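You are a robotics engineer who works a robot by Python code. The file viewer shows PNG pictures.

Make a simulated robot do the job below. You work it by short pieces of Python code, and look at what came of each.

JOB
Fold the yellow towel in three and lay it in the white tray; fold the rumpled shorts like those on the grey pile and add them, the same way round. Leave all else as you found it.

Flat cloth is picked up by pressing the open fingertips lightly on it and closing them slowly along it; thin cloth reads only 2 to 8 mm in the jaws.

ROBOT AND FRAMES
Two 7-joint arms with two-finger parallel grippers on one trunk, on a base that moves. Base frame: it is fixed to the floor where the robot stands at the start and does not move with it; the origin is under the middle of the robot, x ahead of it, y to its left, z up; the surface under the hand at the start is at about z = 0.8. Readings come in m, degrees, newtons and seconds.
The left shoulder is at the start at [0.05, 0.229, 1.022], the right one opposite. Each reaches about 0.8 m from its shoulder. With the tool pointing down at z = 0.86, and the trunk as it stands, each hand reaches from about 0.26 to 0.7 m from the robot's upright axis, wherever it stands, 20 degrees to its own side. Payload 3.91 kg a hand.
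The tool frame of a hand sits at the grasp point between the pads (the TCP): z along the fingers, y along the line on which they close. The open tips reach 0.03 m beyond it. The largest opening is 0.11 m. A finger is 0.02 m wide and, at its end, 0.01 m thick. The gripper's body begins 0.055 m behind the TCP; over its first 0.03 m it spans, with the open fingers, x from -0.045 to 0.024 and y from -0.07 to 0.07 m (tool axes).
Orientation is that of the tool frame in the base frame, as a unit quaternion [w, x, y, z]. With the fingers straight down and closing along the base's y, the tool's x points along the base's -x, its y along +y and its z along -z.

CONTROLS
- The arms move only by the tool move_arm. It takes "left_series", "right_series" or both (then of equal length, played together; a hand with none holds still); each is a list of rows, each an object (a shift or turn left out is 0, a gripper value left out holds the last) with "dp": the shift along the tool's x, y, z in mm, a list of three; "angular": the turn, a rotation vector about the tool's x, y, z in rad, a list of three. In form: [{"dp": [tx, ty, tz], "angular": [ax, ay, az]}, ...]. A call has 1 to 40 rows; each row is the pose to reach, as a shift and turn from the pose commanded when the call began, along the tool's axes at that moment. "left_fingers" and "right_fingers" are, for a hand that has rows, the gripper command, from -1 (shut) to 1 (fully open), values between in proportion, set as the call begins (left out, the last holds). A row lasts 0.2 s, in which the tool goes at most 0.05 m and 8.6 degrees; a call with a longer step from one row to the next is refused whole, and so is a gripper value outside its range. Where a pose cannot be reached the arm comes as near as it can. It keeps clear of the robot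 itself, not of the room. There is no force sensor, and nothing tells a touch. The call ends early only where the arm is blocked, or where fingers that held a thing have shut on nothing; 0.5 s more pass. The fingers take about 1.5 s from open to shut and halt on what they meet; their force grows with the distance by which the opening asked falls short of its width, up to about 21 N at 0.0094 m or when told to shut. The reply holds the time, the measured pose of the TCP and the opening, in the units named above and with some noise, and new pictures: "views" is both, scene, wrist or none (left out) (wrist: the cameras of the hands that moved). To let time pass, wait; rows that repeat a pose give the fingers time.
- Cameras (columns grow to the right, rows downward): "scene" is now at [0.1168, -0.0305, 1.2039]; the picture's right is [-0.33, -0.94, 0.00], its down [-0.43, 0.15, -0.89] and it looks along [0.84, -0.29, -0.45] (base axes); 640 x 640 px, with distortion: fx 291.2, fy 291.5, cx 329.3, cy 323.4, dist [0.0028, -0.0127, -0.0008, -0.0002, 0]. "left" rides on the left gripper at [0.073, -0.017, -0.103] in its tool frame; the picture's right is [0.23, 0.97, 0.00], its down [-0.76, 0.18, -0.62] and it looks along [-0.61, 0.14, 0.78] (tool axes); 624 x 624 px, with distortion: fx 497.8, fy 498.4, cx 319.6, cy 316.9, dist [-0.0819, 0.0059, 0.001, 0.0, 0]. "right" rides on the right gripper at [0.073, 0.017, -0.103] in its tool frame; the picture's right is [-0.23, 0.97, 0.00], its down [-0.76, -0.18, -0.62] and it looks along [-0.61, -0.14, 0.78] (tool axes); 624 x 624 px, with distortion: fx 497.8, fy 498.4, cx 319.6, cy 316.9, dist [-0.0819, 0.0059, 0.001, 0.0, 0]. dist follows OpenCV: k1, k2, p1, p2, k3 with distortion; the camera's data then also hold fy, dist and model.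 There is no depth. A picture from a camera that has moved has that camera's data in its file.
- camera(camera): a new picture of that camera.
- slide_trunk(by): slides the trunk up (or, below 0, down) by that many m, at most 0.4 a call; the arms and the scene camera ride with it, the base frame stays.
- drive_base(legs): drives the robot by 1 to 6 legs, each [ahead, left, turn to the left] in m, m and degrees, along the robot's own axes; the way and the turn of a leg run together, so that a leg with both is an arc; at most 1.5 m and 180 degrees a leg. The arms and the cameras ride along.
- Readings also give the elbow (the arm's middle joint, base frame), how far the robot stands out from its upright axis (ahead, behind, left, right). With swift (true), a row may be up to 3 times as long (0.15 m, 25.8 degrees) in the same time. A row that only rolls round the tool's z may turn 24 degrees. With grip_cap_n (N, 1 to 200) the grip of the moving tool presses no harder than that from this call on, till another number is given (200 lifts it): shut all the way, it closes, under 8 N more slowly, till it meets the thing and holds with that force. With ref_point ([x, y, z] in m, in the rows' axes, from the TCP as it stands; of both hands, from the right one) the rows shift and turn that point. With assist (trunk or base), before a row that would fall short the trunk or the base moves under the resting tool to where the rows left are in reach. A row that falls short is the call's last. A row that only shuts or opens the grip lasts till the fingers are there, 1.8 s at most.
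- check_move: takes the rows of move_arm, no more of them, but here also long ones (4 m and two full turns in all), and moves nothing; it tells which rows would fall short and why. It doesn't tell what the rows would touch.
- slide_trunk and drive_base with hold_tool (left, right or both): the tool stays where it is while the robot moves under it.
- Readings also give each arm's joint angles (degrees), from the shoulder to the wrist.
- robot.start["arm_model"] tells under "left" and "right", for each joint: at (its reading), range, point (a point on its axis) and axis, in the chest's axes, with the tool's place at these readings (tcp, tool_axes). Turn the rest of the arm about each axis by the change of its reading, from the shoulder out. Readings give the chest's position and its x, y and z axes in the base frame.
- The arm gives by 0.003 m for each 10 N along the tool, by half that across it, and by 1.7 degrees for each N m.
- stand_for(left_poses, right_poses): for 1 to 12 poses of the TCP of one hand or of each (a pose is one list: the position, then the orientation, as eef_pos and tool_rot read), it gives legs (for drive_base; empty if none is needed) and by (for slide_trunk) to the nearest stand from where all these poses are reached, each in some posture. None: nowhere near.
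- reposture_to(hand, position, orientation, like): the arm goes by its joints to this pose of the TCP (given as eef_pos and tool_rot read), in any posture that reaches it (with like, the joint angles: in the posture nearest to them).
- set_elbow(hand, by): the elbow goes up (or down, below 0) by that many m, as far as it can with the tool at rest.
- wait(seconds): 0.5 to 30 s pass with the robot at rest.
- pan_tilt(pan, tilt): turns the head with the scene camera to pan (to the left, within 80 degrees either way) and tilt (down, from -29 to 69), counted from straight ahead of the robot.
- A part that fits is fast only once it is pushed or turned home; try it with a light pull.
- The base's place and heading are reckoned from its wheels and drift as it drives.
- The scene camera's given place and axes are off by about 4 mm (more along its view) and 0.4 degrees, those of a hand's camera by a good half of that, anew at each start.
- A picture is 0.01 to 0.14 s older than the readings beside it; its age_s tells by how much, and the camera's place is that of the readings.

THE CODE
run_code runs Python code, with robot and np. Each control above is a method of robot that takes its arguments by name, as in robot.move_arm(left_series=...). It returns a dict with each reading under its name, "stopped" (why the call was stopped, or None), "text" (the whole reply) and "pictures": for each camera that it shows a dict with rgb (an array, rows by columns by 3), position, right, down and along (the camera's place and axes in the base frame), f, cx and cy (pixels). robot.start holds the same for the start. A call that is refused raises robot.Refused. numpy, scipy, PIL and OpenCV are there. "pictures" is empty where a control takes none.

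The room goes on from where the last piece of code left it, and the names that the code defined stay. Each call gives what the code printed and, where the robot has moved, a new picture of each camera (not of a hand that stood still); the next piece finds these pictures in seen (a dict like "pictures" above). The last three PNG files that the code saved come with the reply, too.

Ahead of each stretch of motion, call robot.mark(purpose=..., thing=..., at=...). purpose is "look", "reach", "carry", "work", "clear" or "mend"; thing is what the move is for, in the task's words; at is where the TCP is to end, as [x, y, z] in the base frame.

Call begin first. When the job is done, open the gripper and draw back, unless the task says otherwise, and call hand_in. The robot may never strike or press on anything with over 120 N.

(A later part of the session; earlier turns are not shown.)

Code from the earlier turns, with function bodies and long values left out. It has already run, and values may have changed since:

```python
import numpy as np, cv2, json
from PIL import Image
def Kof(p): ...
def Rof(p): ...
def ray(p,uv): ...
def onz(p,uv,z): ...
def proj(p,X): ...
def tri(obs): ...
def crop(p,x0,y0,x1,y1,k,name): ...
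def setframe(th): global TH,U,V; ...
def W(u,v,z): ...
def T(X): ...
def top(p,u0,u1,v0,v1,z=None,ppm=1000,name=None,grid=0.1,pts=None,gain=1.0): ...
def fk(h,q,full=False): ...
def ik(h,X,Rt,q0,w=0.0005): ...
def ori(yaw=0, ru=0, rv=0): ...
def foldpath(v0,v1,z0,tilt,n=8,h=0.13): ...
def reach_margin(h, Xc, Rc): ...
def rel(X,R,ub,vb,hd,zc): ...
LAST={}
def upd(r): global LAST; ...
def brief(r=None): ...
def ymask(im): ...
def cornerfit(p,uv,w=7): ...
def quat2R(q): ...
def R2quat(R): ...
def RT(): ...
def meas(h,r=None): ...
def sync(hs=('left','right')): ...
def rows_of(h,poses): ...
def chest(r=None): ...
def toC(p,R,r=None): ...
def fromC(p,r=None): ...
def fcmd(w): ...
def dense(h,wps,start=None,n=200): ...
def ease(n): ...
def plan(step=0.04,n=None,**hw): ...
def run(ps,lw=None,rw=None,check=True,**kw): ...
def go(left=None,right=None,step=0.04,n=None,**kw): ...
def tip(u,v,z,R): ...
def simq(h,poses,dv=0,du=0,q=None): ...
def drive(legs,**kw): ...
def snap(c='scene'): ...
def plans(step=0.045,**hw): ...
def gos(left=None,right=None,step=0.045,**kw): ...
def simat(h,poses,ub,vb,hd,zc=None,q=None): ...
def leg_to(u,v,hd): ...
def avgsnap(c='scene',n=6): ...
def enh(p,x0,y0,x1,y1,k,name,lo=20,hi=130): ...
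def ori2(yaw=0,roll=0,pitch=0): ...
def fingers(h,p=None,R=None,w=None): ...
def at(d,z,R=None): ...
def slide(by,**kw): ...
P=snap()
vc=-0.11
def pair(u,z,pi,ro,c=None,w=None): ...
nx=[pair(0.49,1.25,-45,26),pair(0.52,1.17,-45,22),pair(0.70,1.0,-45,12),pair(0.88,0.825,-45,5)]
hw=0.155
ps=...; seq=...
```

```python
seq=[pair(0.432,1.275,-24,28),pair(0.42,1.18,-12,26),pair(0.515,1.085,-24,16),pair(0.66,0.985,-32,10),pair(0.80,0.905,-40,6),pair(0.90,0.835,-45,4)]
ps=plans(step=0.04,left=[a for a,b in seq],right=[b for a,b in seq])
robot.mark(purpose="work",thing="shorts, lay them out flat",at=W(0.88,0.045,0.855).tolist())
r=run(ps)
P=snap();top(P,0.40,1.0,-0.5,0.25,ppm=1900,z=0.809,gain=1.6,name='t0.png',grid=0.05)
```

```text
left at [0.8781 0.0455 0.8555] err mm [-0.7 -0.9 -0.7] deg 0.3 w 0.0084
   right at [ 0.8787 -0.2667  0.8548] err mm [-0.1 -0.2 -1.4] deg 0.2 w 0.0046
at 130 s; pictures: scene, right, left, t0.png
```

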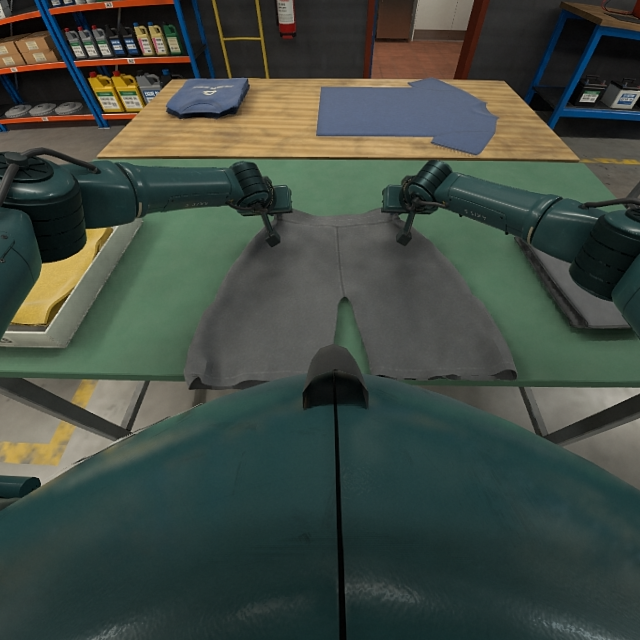

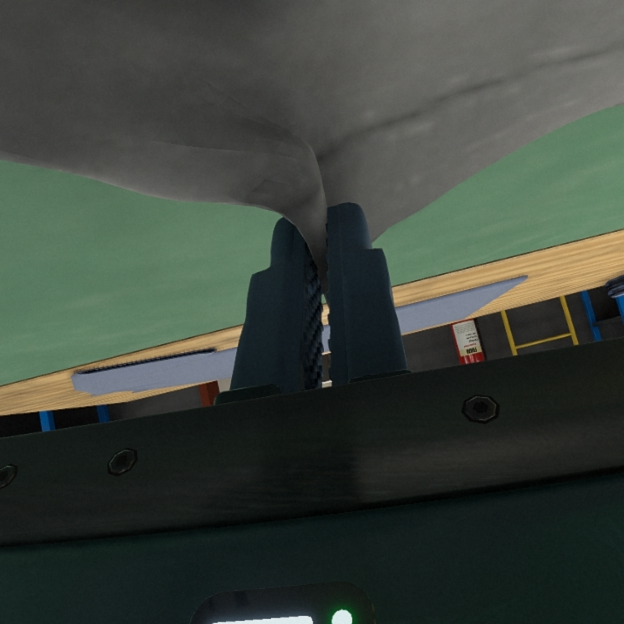

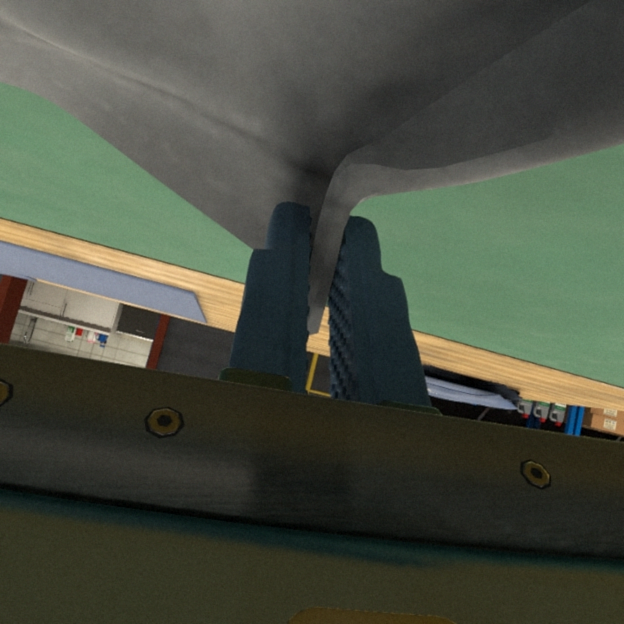

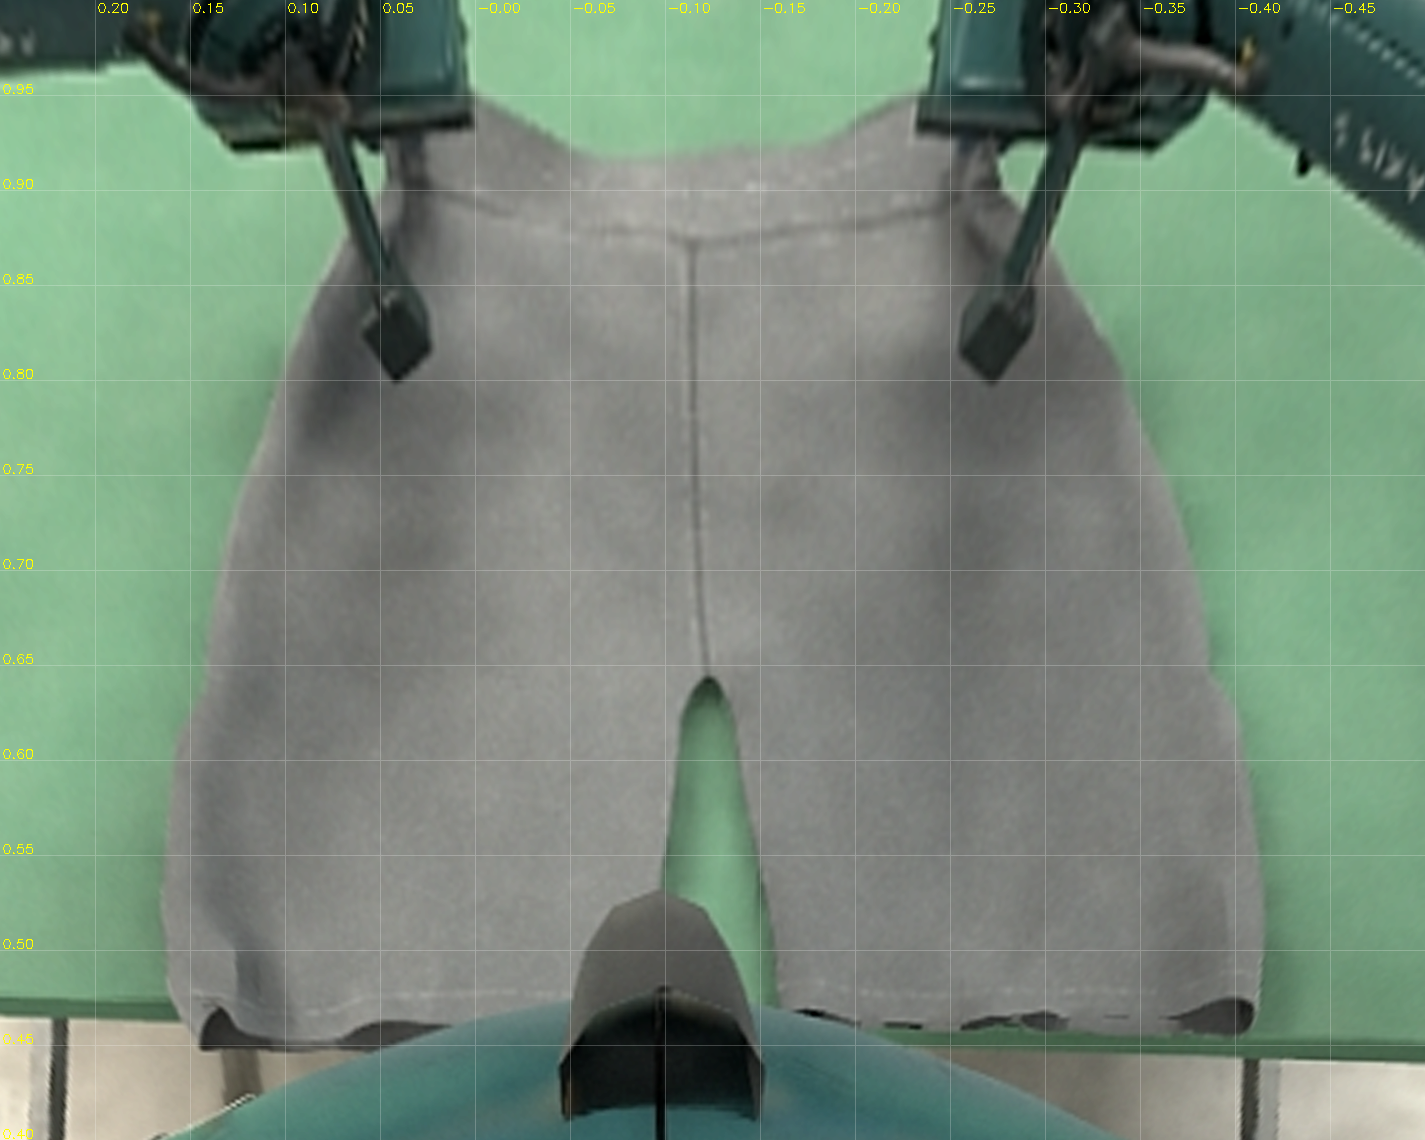

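```python
PF=P
for zc in(1.126,1.07):
  for vb1 in(-0.26,-0.29):
    print(zc,vb1,simat('left',[tip(0.90,-0.24,0.895,ori(0,15,-45)),tip(0.90,-0.262,0.84,ori(0,40,-45)),tip(0.90,-0.31,0.845,ori(0,35,-45)),tip(0.88,-0.32,0.88,ori(0,20,-45))],0.215,vb1,-0.8,zc),
      simat('right',[tip(0.515,-0.26,0.99,ori(0,15)),tip(0.515,-0.357,0.84,ori(0,45)),tip(0.515,-0.42,0.845,ori(0,35))],0.215,vb1,-0.8,zc,q=[90,20,-90,100,-85,80,-90]))
  for vb0 in(-0.03,-0.01):
    print(zc,vb0,simat('right',[tip(0.515,0.15,0.85,ori(0,-5)),tip(0.515,0.15,0.803,ori(0,-5))],0.215,vb0,-0.8,zc,q=[90,20,-90,100,-85,80,-90]))
```

```text
1.126 -0.26 ([0, 0, 20, 0], array([  74.,  -13.,  -83.,   45., -156.,   79., -123.])) ([0, 0, 0], array([  71.,   76.,  -93.,  133.,  -85.,   49., -132.]))
1.126 -0.29 ([0, 0, 0, 0], array([  81.,   -7.,  -96.,   54., -143.,   77., -116.])) ([0, 0, 0], array([  72.,   70.,  -95.,  134.,  -91.,   48., -123.]))
1.126 -0.03 ([3, 2], array([  67.,  -21.,  -90.,   75., -112.,   97.,  -85.]))
1.126 -0.01 ([0, 0], array([  82.,  -19., -102.,   80.,  -95.,   84.,  -80.]))
1.07 -0.26 ([0, 0, 11, 0], array([  81.,  -12.,  -82.,   49., -151.,   83., -125.])) ([0, 0, 0], array([  75.,   78.,  -85.,  137.,  -78.,   57., -129.]))
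1.07 -0.29 ([0, 0, 0, 0], array([  95.,   -7., -108.,   57., -125.,   75., -113.])) ([0, 0, 0], array([  76.,   72.,  -86.,  138.,  -83.,   56., -121.]))
1.07 -0.03 ([4, 3], array([  79.,  -21.,  -90.,   79., -100.,   96.,  -81.]))
1.07 -0.01 ([0, 0], array([ 90., -19., -99.,  83., -88.,  86., -79.]))
at 130 s; pictures: none, as the robot has not moved
```

```python
robot.mark(purpose="reach",thing="shorts, outer edge of the left leg",at=W(0.515,0.15,0.835).tolist())
drive([leg_to(0.213,-0.008,-0.8)],hold_tool='both')
RH=ori(0,-5)
ps={'right':[tip(0.90,-0.272,0.828,ori(0,4,-45)),tip(0.90,-0.280,0.826,ori(0,4,-45)),tip(0.90,-0.284,0.83,ori(0,4,-45)),tip(0.895,-0.286,0.855,ori(0,4,-43))]}
cur=ps['right'][-1]
f,L=dense('right',[tip(0.85,-0.27,0.90,ori(0,2,-33)),tip(0.62,-0.12,0.92,ori(0,0,-8)),tip(0.525,0.10,0.89,ori(0,-4,0)),tip(0.515,0.148,0.85,RH)],start=cur)
n=int(L/0.042)+2
w=np.ones(n);w[-1]=0.45;w[-2]=0.8;w[0]=0.75
ps['right']+=[f(a) for a in np.cumsum(w)/w.sum()]
print(len(ps['right']))
r=run(ps,rw=0.046)
pr=snap('right');top(pr,0.44,0.64,0.05,0.23,ppm=4000,z=0.812,gain=1.8,grid=0.02,pts=fingers('right'),name='t0.png')
```

```text
t 132.8 stopped None base [ 0.2116 -0.0048] -22.7 chest z 1.1258
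  left [0.8775 0.0448 0.8553] w 0.0084 q [88.6, 13.8, -115.2, 69.8, -132.6, 45.9, -92.9]
  right [ 0.8773 -0.2672  0.8538] w 0.0046 q [74.2, 40.3, -90.0, 75.5, -133.1, 41.8, -124.7]
21
   right at [0.5147 0.1513 0.8797] err mm [-0.3  0.7 -0.2] deg 0.3 w 0.0464
at 137 s; pictures: scene, right, t0.png
```

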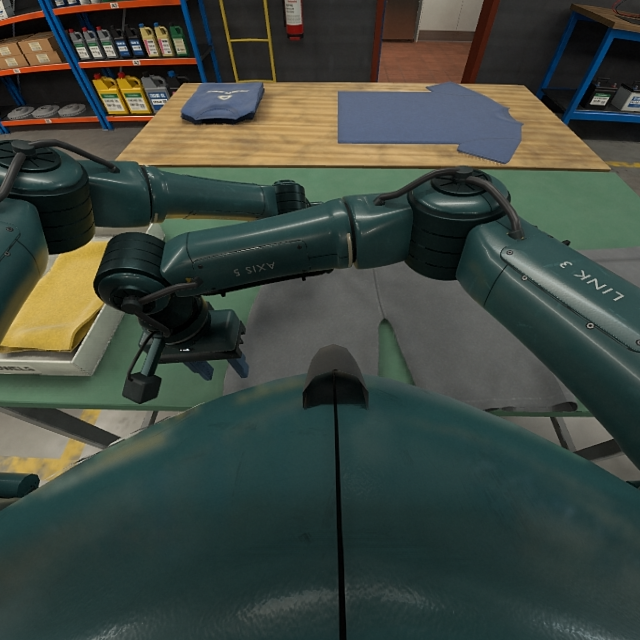

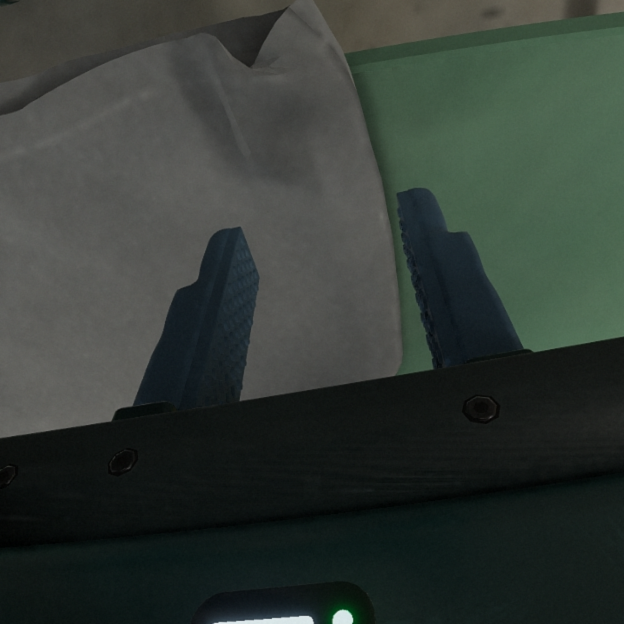

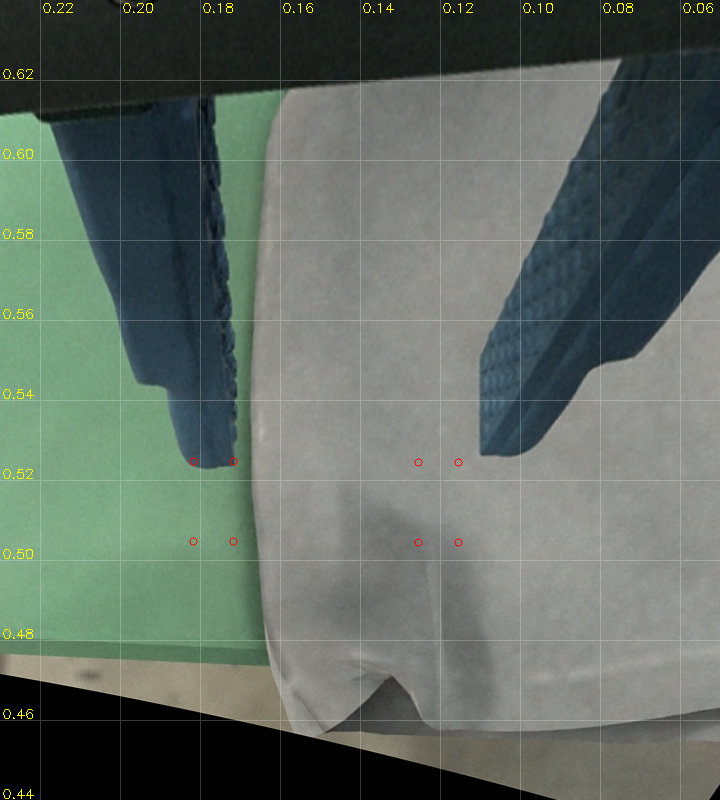

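```python
go(right=[tip(0.518,0.149,0.8035,RH)],n=3)
r=run({'right':[tip(0.518,0.149-d,0.8028,RH) for d in(0.009,0.013,0.013)]},rw=0)
if LAST['right_width']>0.002:
    robot.mark(purpose="work",thing="shorts, fold left leg onto right leg",at=W(0.518,-0.375,0.865).tolist())
    gos(left=[tip(0.90,0.040,0.852,ori(0,0,-45)),tip(0.90,0.031,0.872,ori(0,6,-45)),tip(0.90,0.018,0.893,ori(0,14,-45))],
        right=[tip(0.518,0.127,0.865,ori(0,0)),tip(0.518,0.085,0.935,ori(0,6)),tip(0.518,0.018,0.995,ori(0,14))],step=0.035)
```

```text
right at [0.5182 0.1518 0.8342] err mm [0.2 0.2 0.8] deg 0.2 w 0.0462
   right at [0.5179 0.1387 0.8337] err mm [-0.1  0.1  1. ] deg 0.3 w 0.0035
   left at [0.8791 0.0135 0.9139] err mm [0.3 0.6 0.3] deg 0.2 w 0.0086
   right at [0.5184 0.0111 1.0243] err mm [0.4 0.4 0.2] deg 0.3 w 0.0026
at 142 s; pictures: scene, right, left
```

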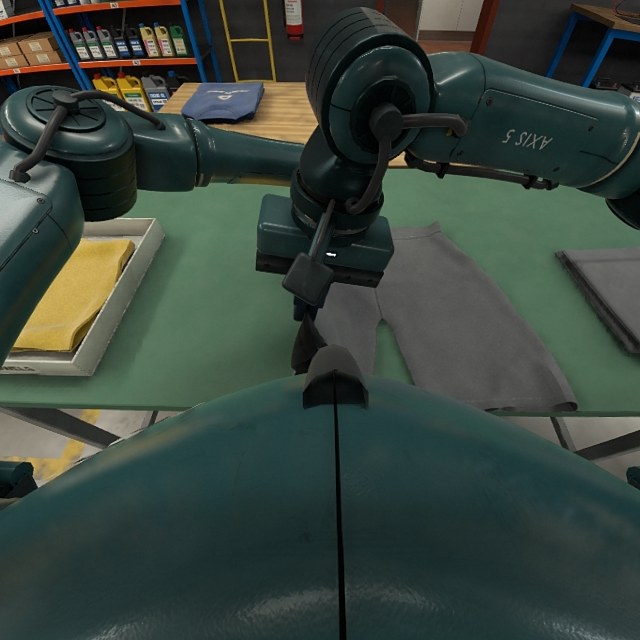

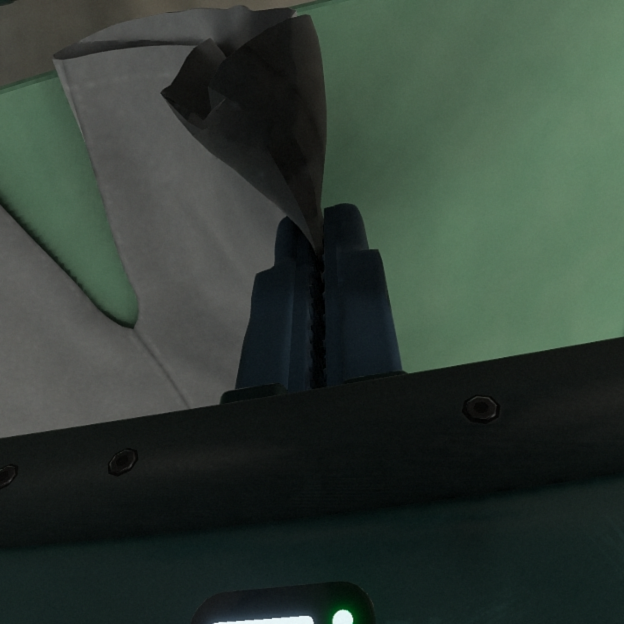

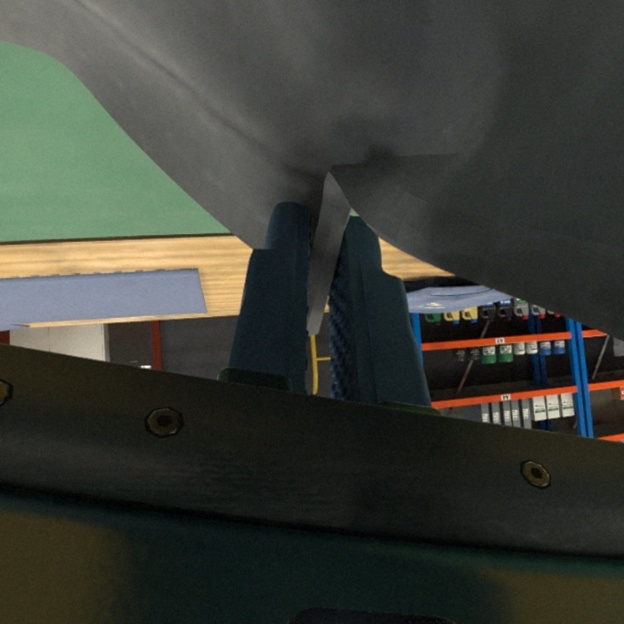

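```python
PB=snap();top(PB,0.40,1.0,-0.5,0.25,ppm=1900,z=0.809,gain=1.6,name='t1.png',grid=0.05)
drive([leg_to(0.213,LAST and T([*LAST['robot x, y, heading'][:2],0])[1]-0.268,-1.1)])
P=snap();top(P,0.40,1.0,-0.55,0.2,ppm=1900,z=0.809,gain=1.6,name='t0.png',grid=0.05)
```

```text
t 145.1 stopped None base [ 0.2108 -0.2703] -23.0 chest z 1.1261
  left [ 0.8782 -0.2536  0.9136] w 0.0086 q [95.3, 1.9, -117.0, 62.5, -122.9, 62.1, -106.5]
  right [ 0.5181 -0.2538  1.0239] w 0.0026 q [90.9, 18.8, -74.4, 119.8, -84.0, 89.5, -79.1]
at 145 s; pictures: scene, right, left, t1.png, t0.png
```

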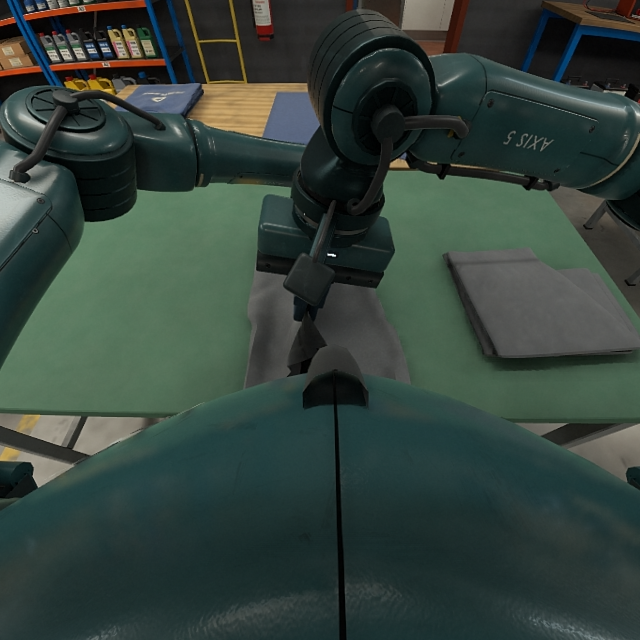

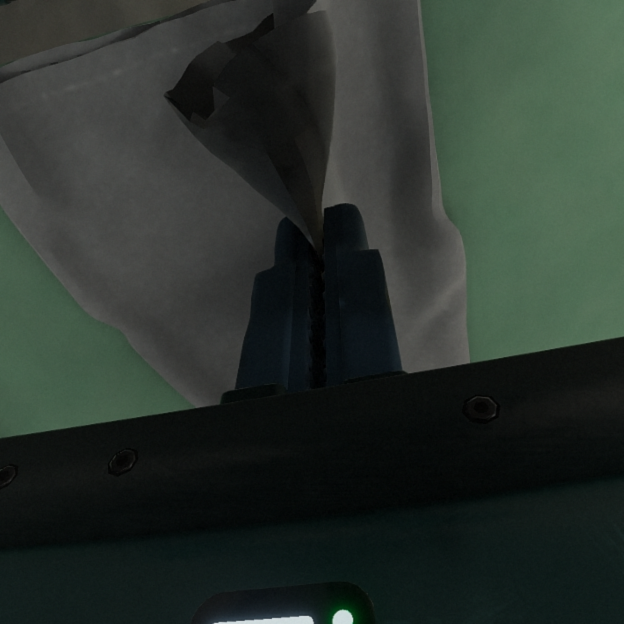

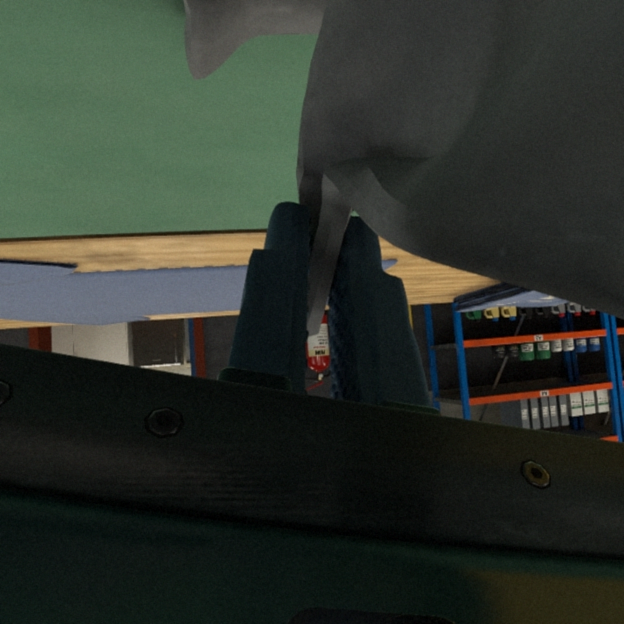

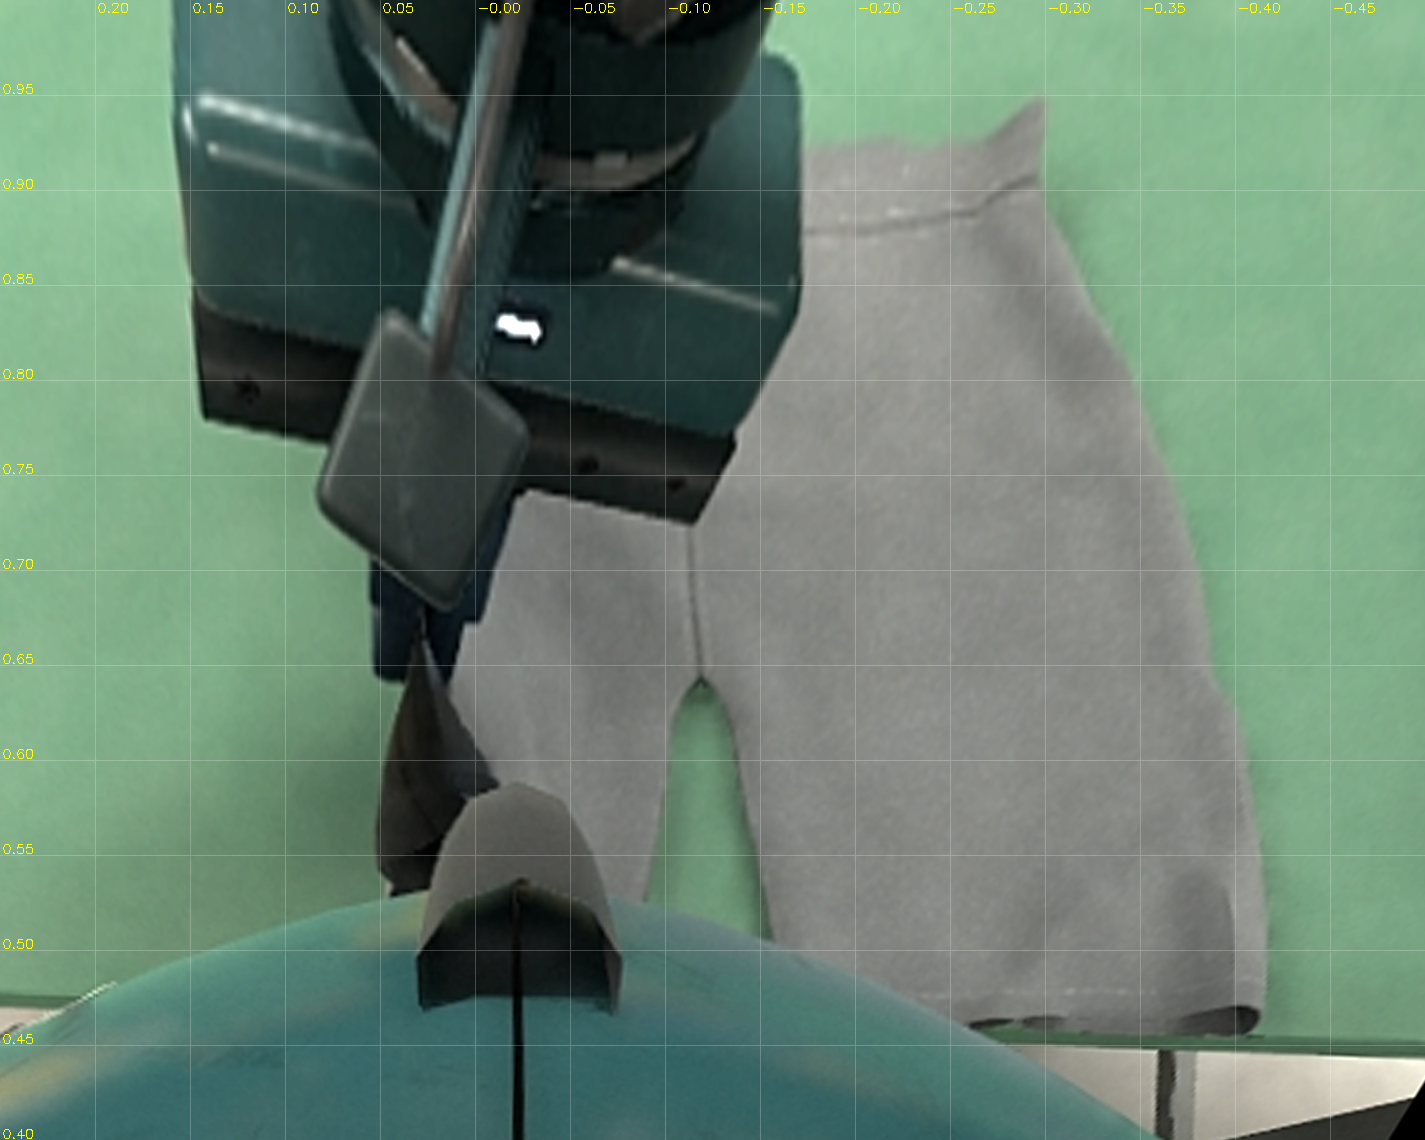

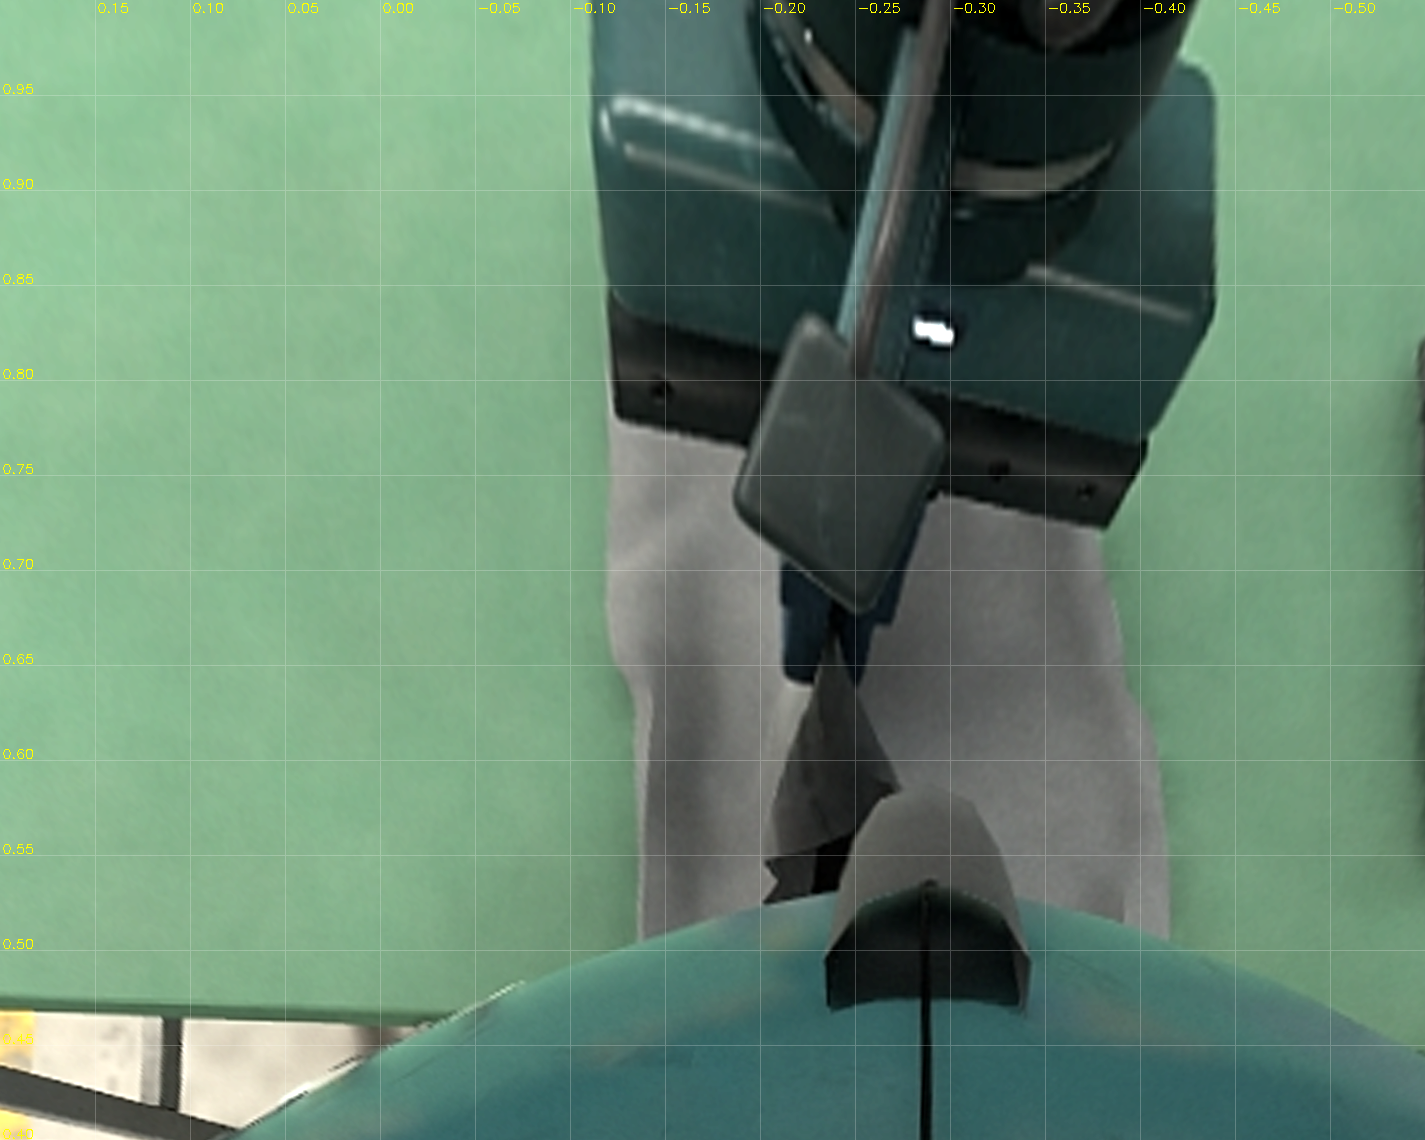

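```python
gos(left=[tip(0.90,-0.252,0.895,ori(0,20,-42)),tip(0.90,-0.257,0.885,ori(0,26,-40)),tip(0.90,-0.266,0.85,ori(0,32,-40))],
    right=[tip(0.518,-0.315,0.95,ori(0,26)),tip(0.518,-0.368,0.885,ori(0,38)),tip(0.518,-0.386,0.842,ori(0,45))],step=0.035)
P=snap();top(P,0.40,1.0,-0.55,0.2,ppm=1900,z=0.815,gain=1.6,name='t0.png',grid=0.05)
```

```text
left at [ 0.8806 -0.2788  0.87  ] err mm [-0.1 -0.6  0.5] deg 0.1 w 0.0088
   right at [ 0.5179 -0.4073  0.8629] err mm [-0.1 -0.  -0.3] deg 0.4 w 0.0026
at 148 s; pictures: scene, right, left, t0.png
```

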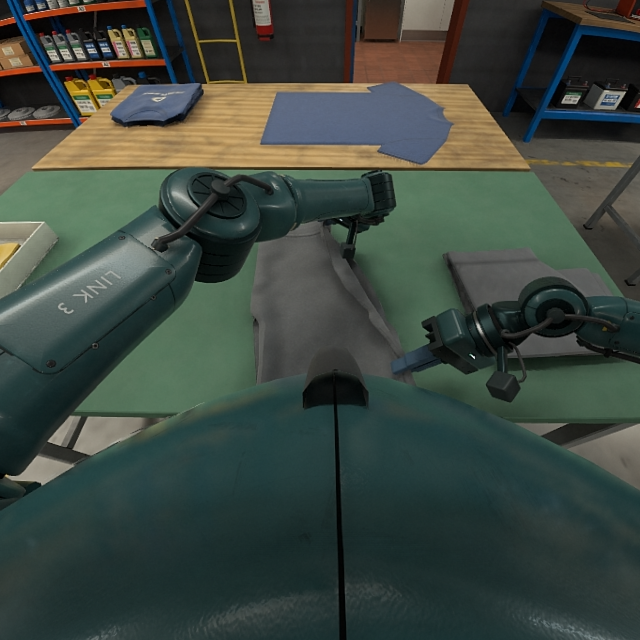

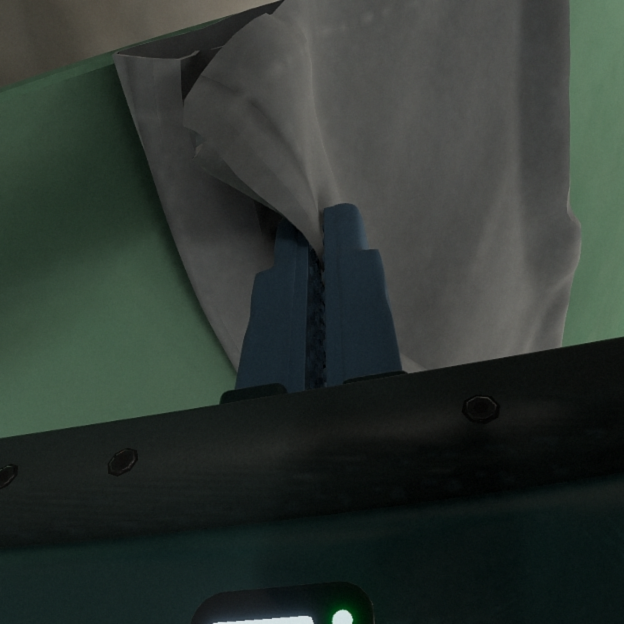

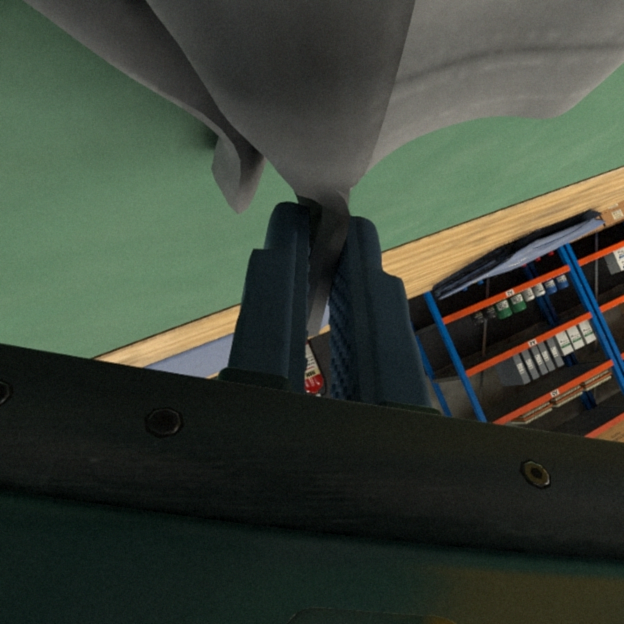

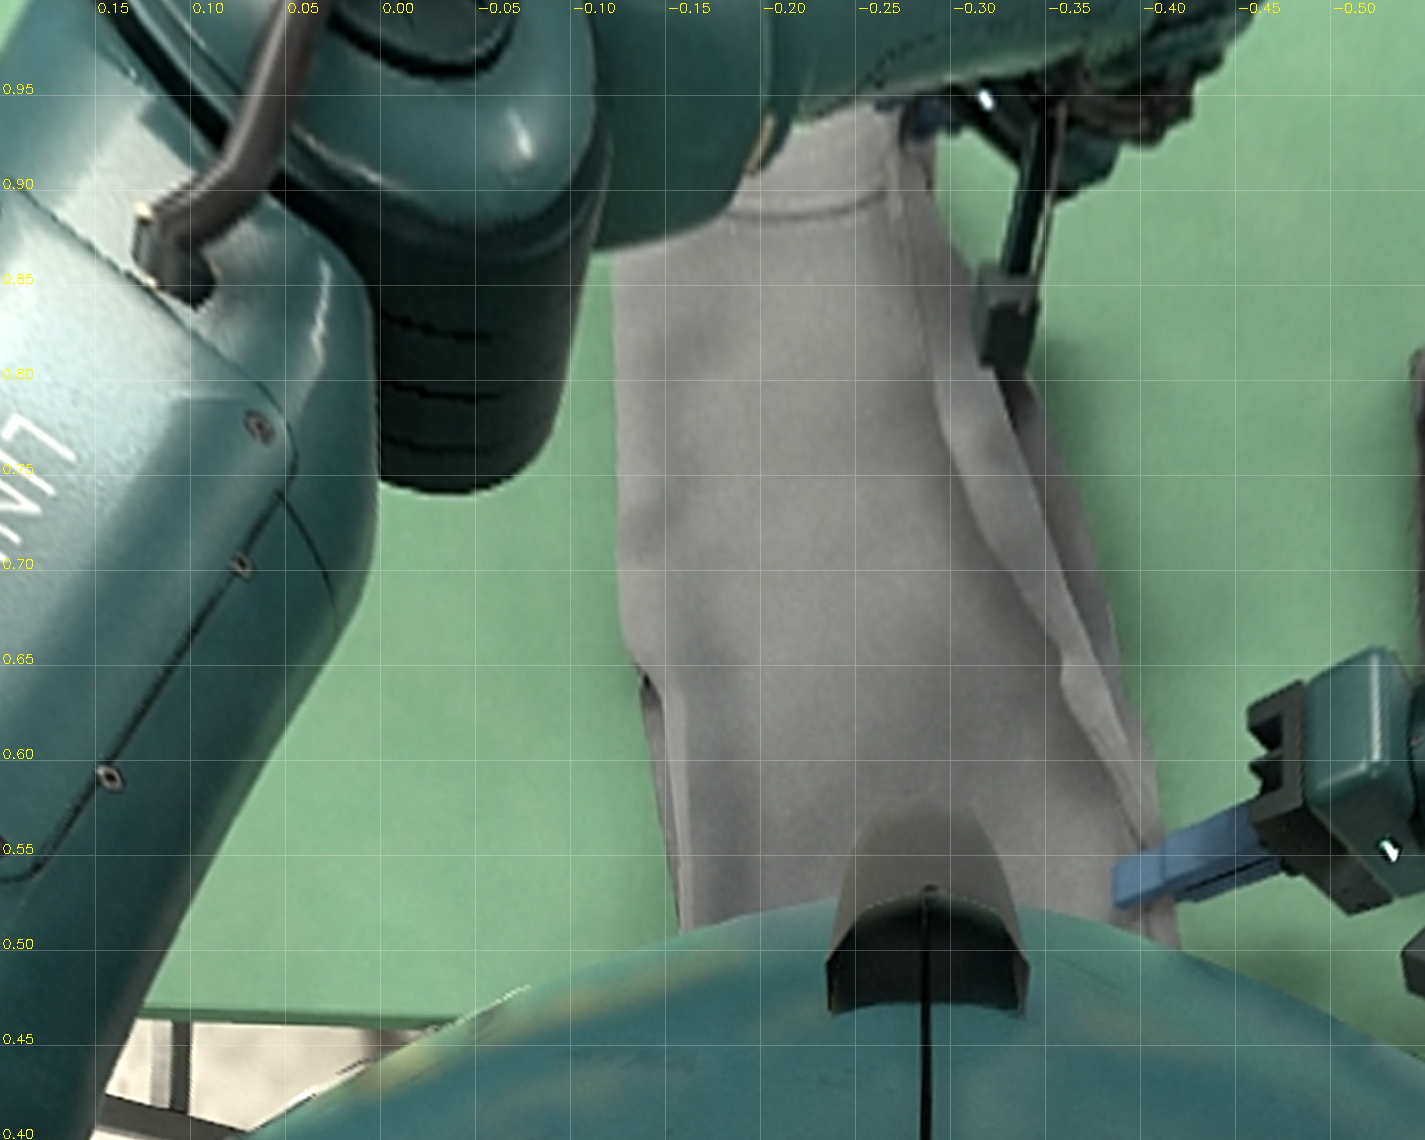

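```python
robot.mark(purpose="clear",thing="shorts",at=W(0.53,-0.45,0.92).tolist())
ps={'left':[tip(0.90,-0.267,0.847,ori(0,32,-40)),tip(0.90,-0.269,0.846,ori(0,32,-40)),tip(0.90,-0.28,0.846,ori(0,31,-41)),tip(0.90,-0.298,0.848,ori(0,27,-43)),tip(0.895,-0.315,0.858,ori(0,22,-44)),tip(0.88,-0.322,0.885,ori(0,16,-42)),tip(0.865,-0.315,0.915,ori(0,10,-36))],
'right':[tip(0.518,-0.387,0.842,ori(0,45)),tip(0.518,-0.389,0.842,ori(0,45)),tip(0.518,-0.40,0.843,ori(0,44)),tip(0.518,-0.418,0.846,ori(0,40)),tip(0.519,-0.436,0.856,ori(0,34)),tip(0.523,-0.447,0.88,ori(0,27)),tip(0.53,-0.45,0.905,ori(0,20))]}
r=run(ps,lw=0.046,rw=0.046)
P=snap();top(P,0.40,1.0,-0.55,0.2,ppm=1900,z=0.815,gain=1.6,name='t0.png',grid=0.05)
```

```text
left at [ 0.8471 -0.3184  0.939 ] err mm [-0.3  0.8  0.1] deg 0.3 w 0.0458
   right at [ 0.5298 -0.4595  0.9321] err mm [-0.2  0.7 -1.1] deg 0.2 w 0.0464
at 151 s; pictures: scene, right, left, t0.png
```

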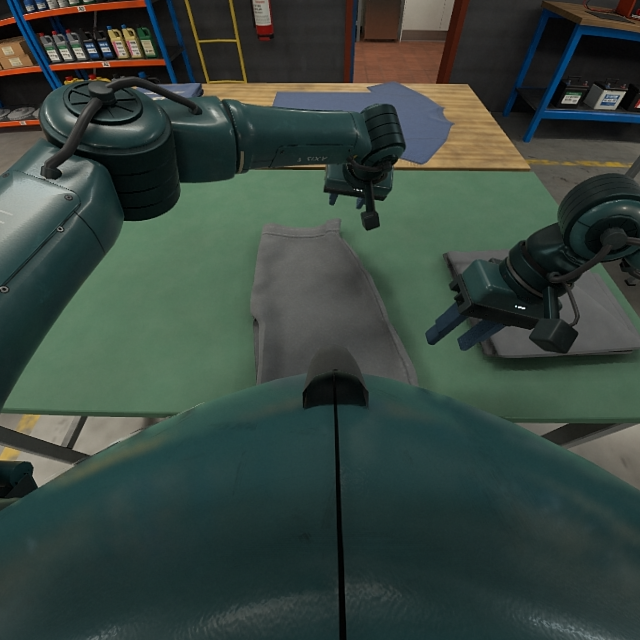

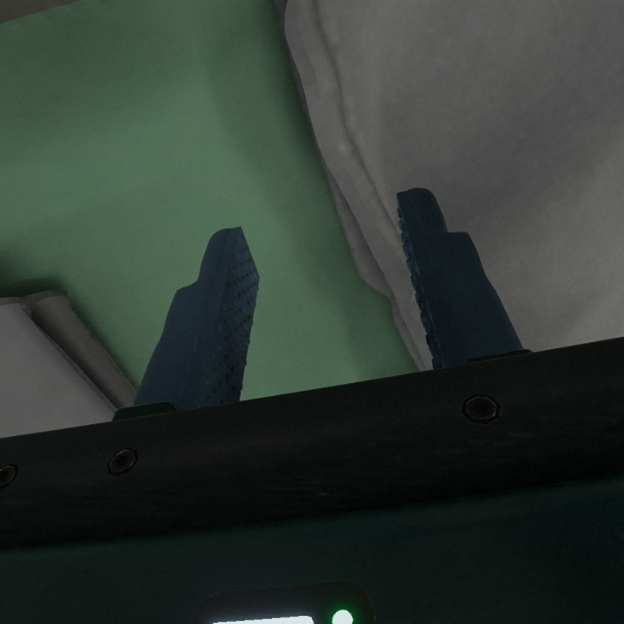

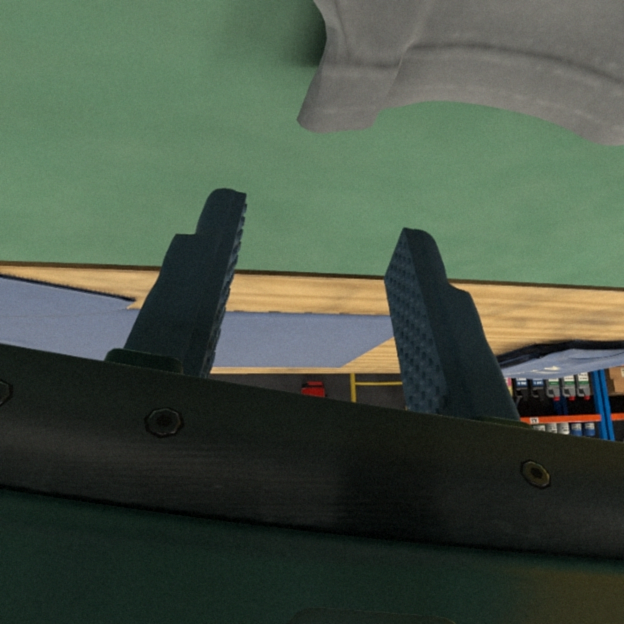

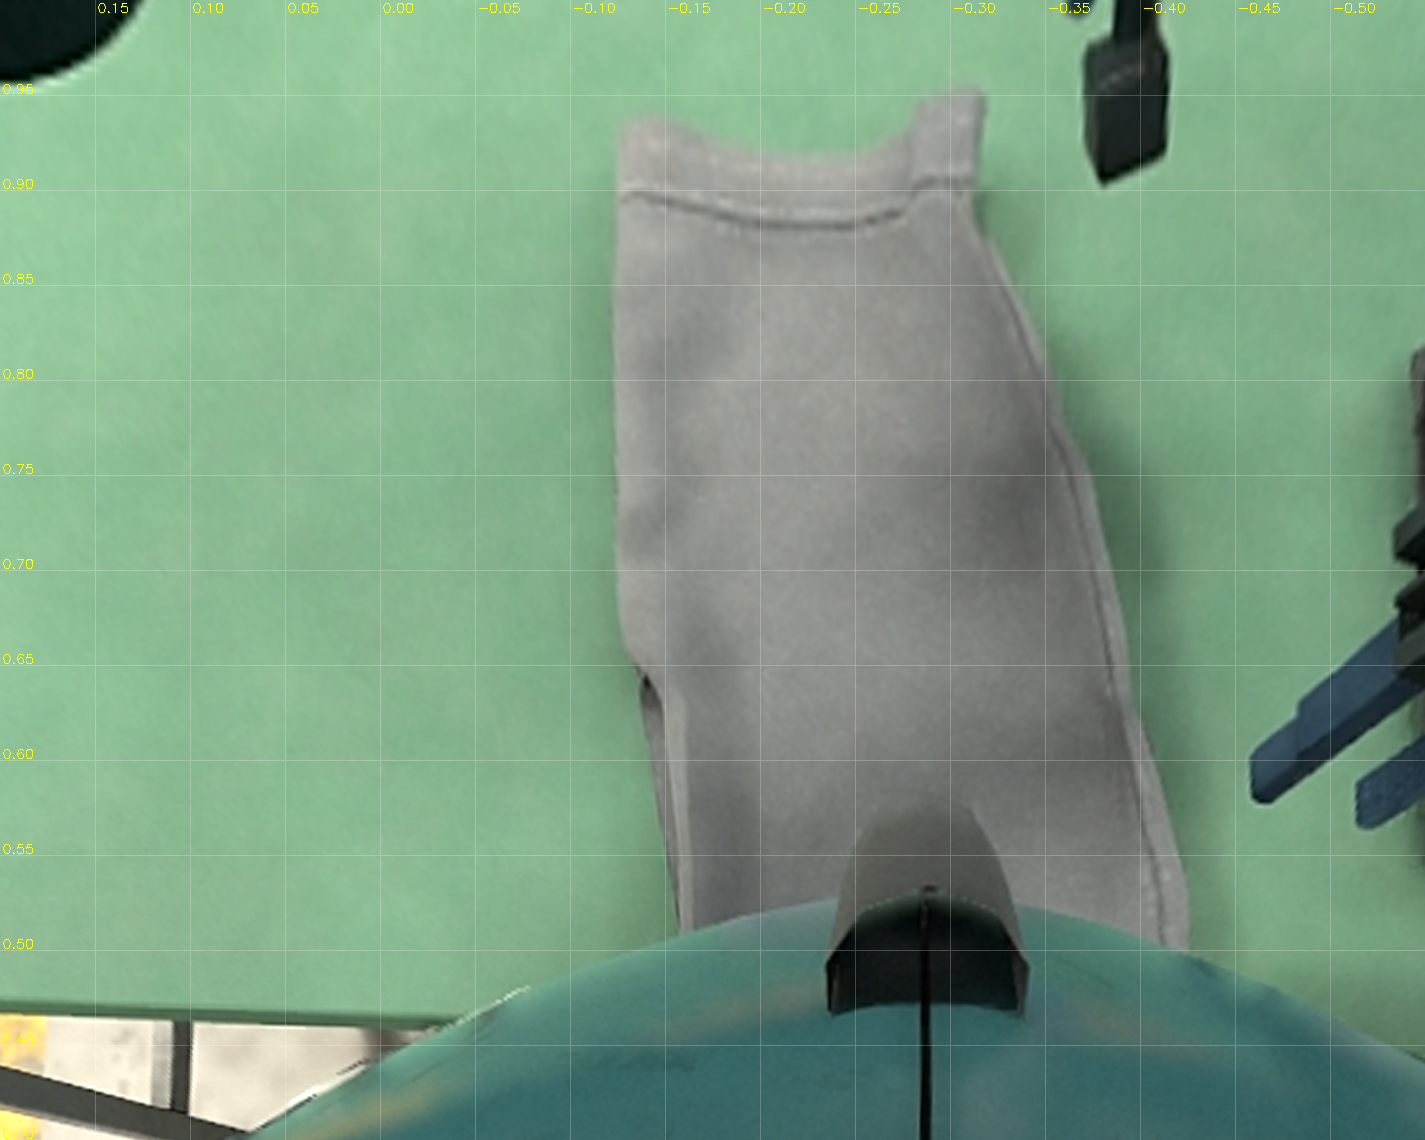

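```python
RLt=ori(90,-9);RRt=ori(-90,9)
robot.mark(purpose="reach",thing="shorts, cross fold line",at=W(0.657,-0.148,0.84).tolist())
ps=plans(step=0.046,left=[tip(0.76,-0.21,0.925,ori(42,-2,-16)),tip(0.675,-0.155,0.895,ori(80,-8,-2)),tip(0.657,-0.152,0.855,RLt)],
   right=[tip(0.585,-0.42,0.915,ori(-38,15)),tip(0.645,-0.378,0.89,ori(-78,10)),tip(0.657,-0.368,0.855,RRt)])
r=run(ps,lw=0.075,rw=0.075)
pl,pr=snap('left'),snap('right')
a=top(pl,0.57,0.75,-0.23,-0.07,ppm=4000,z=0.818,gain=1.8,grid=0.02,pts=fingers('left'));b=top(pr,0.57,0.75,-0.45,-0.29,ppm=4000,z=0.818,gain=1.8,grid=0.02,pts=fingers('right'))
Image.fromarray(np.hstack([a,b])).save('t0.png')
```

```text
left at [ 0.6565 -0.1479  0.8852] err mm [-0.5 -0.6  0.6] deg 0.2 w 0.0748
   right at [ 0.6562 -0.3719  0.8844] err mm [-0.8  0.8 -0.2] deg 0.3 w 0.0755
at 155 s; pictures: scene, right, left, t0.png
```

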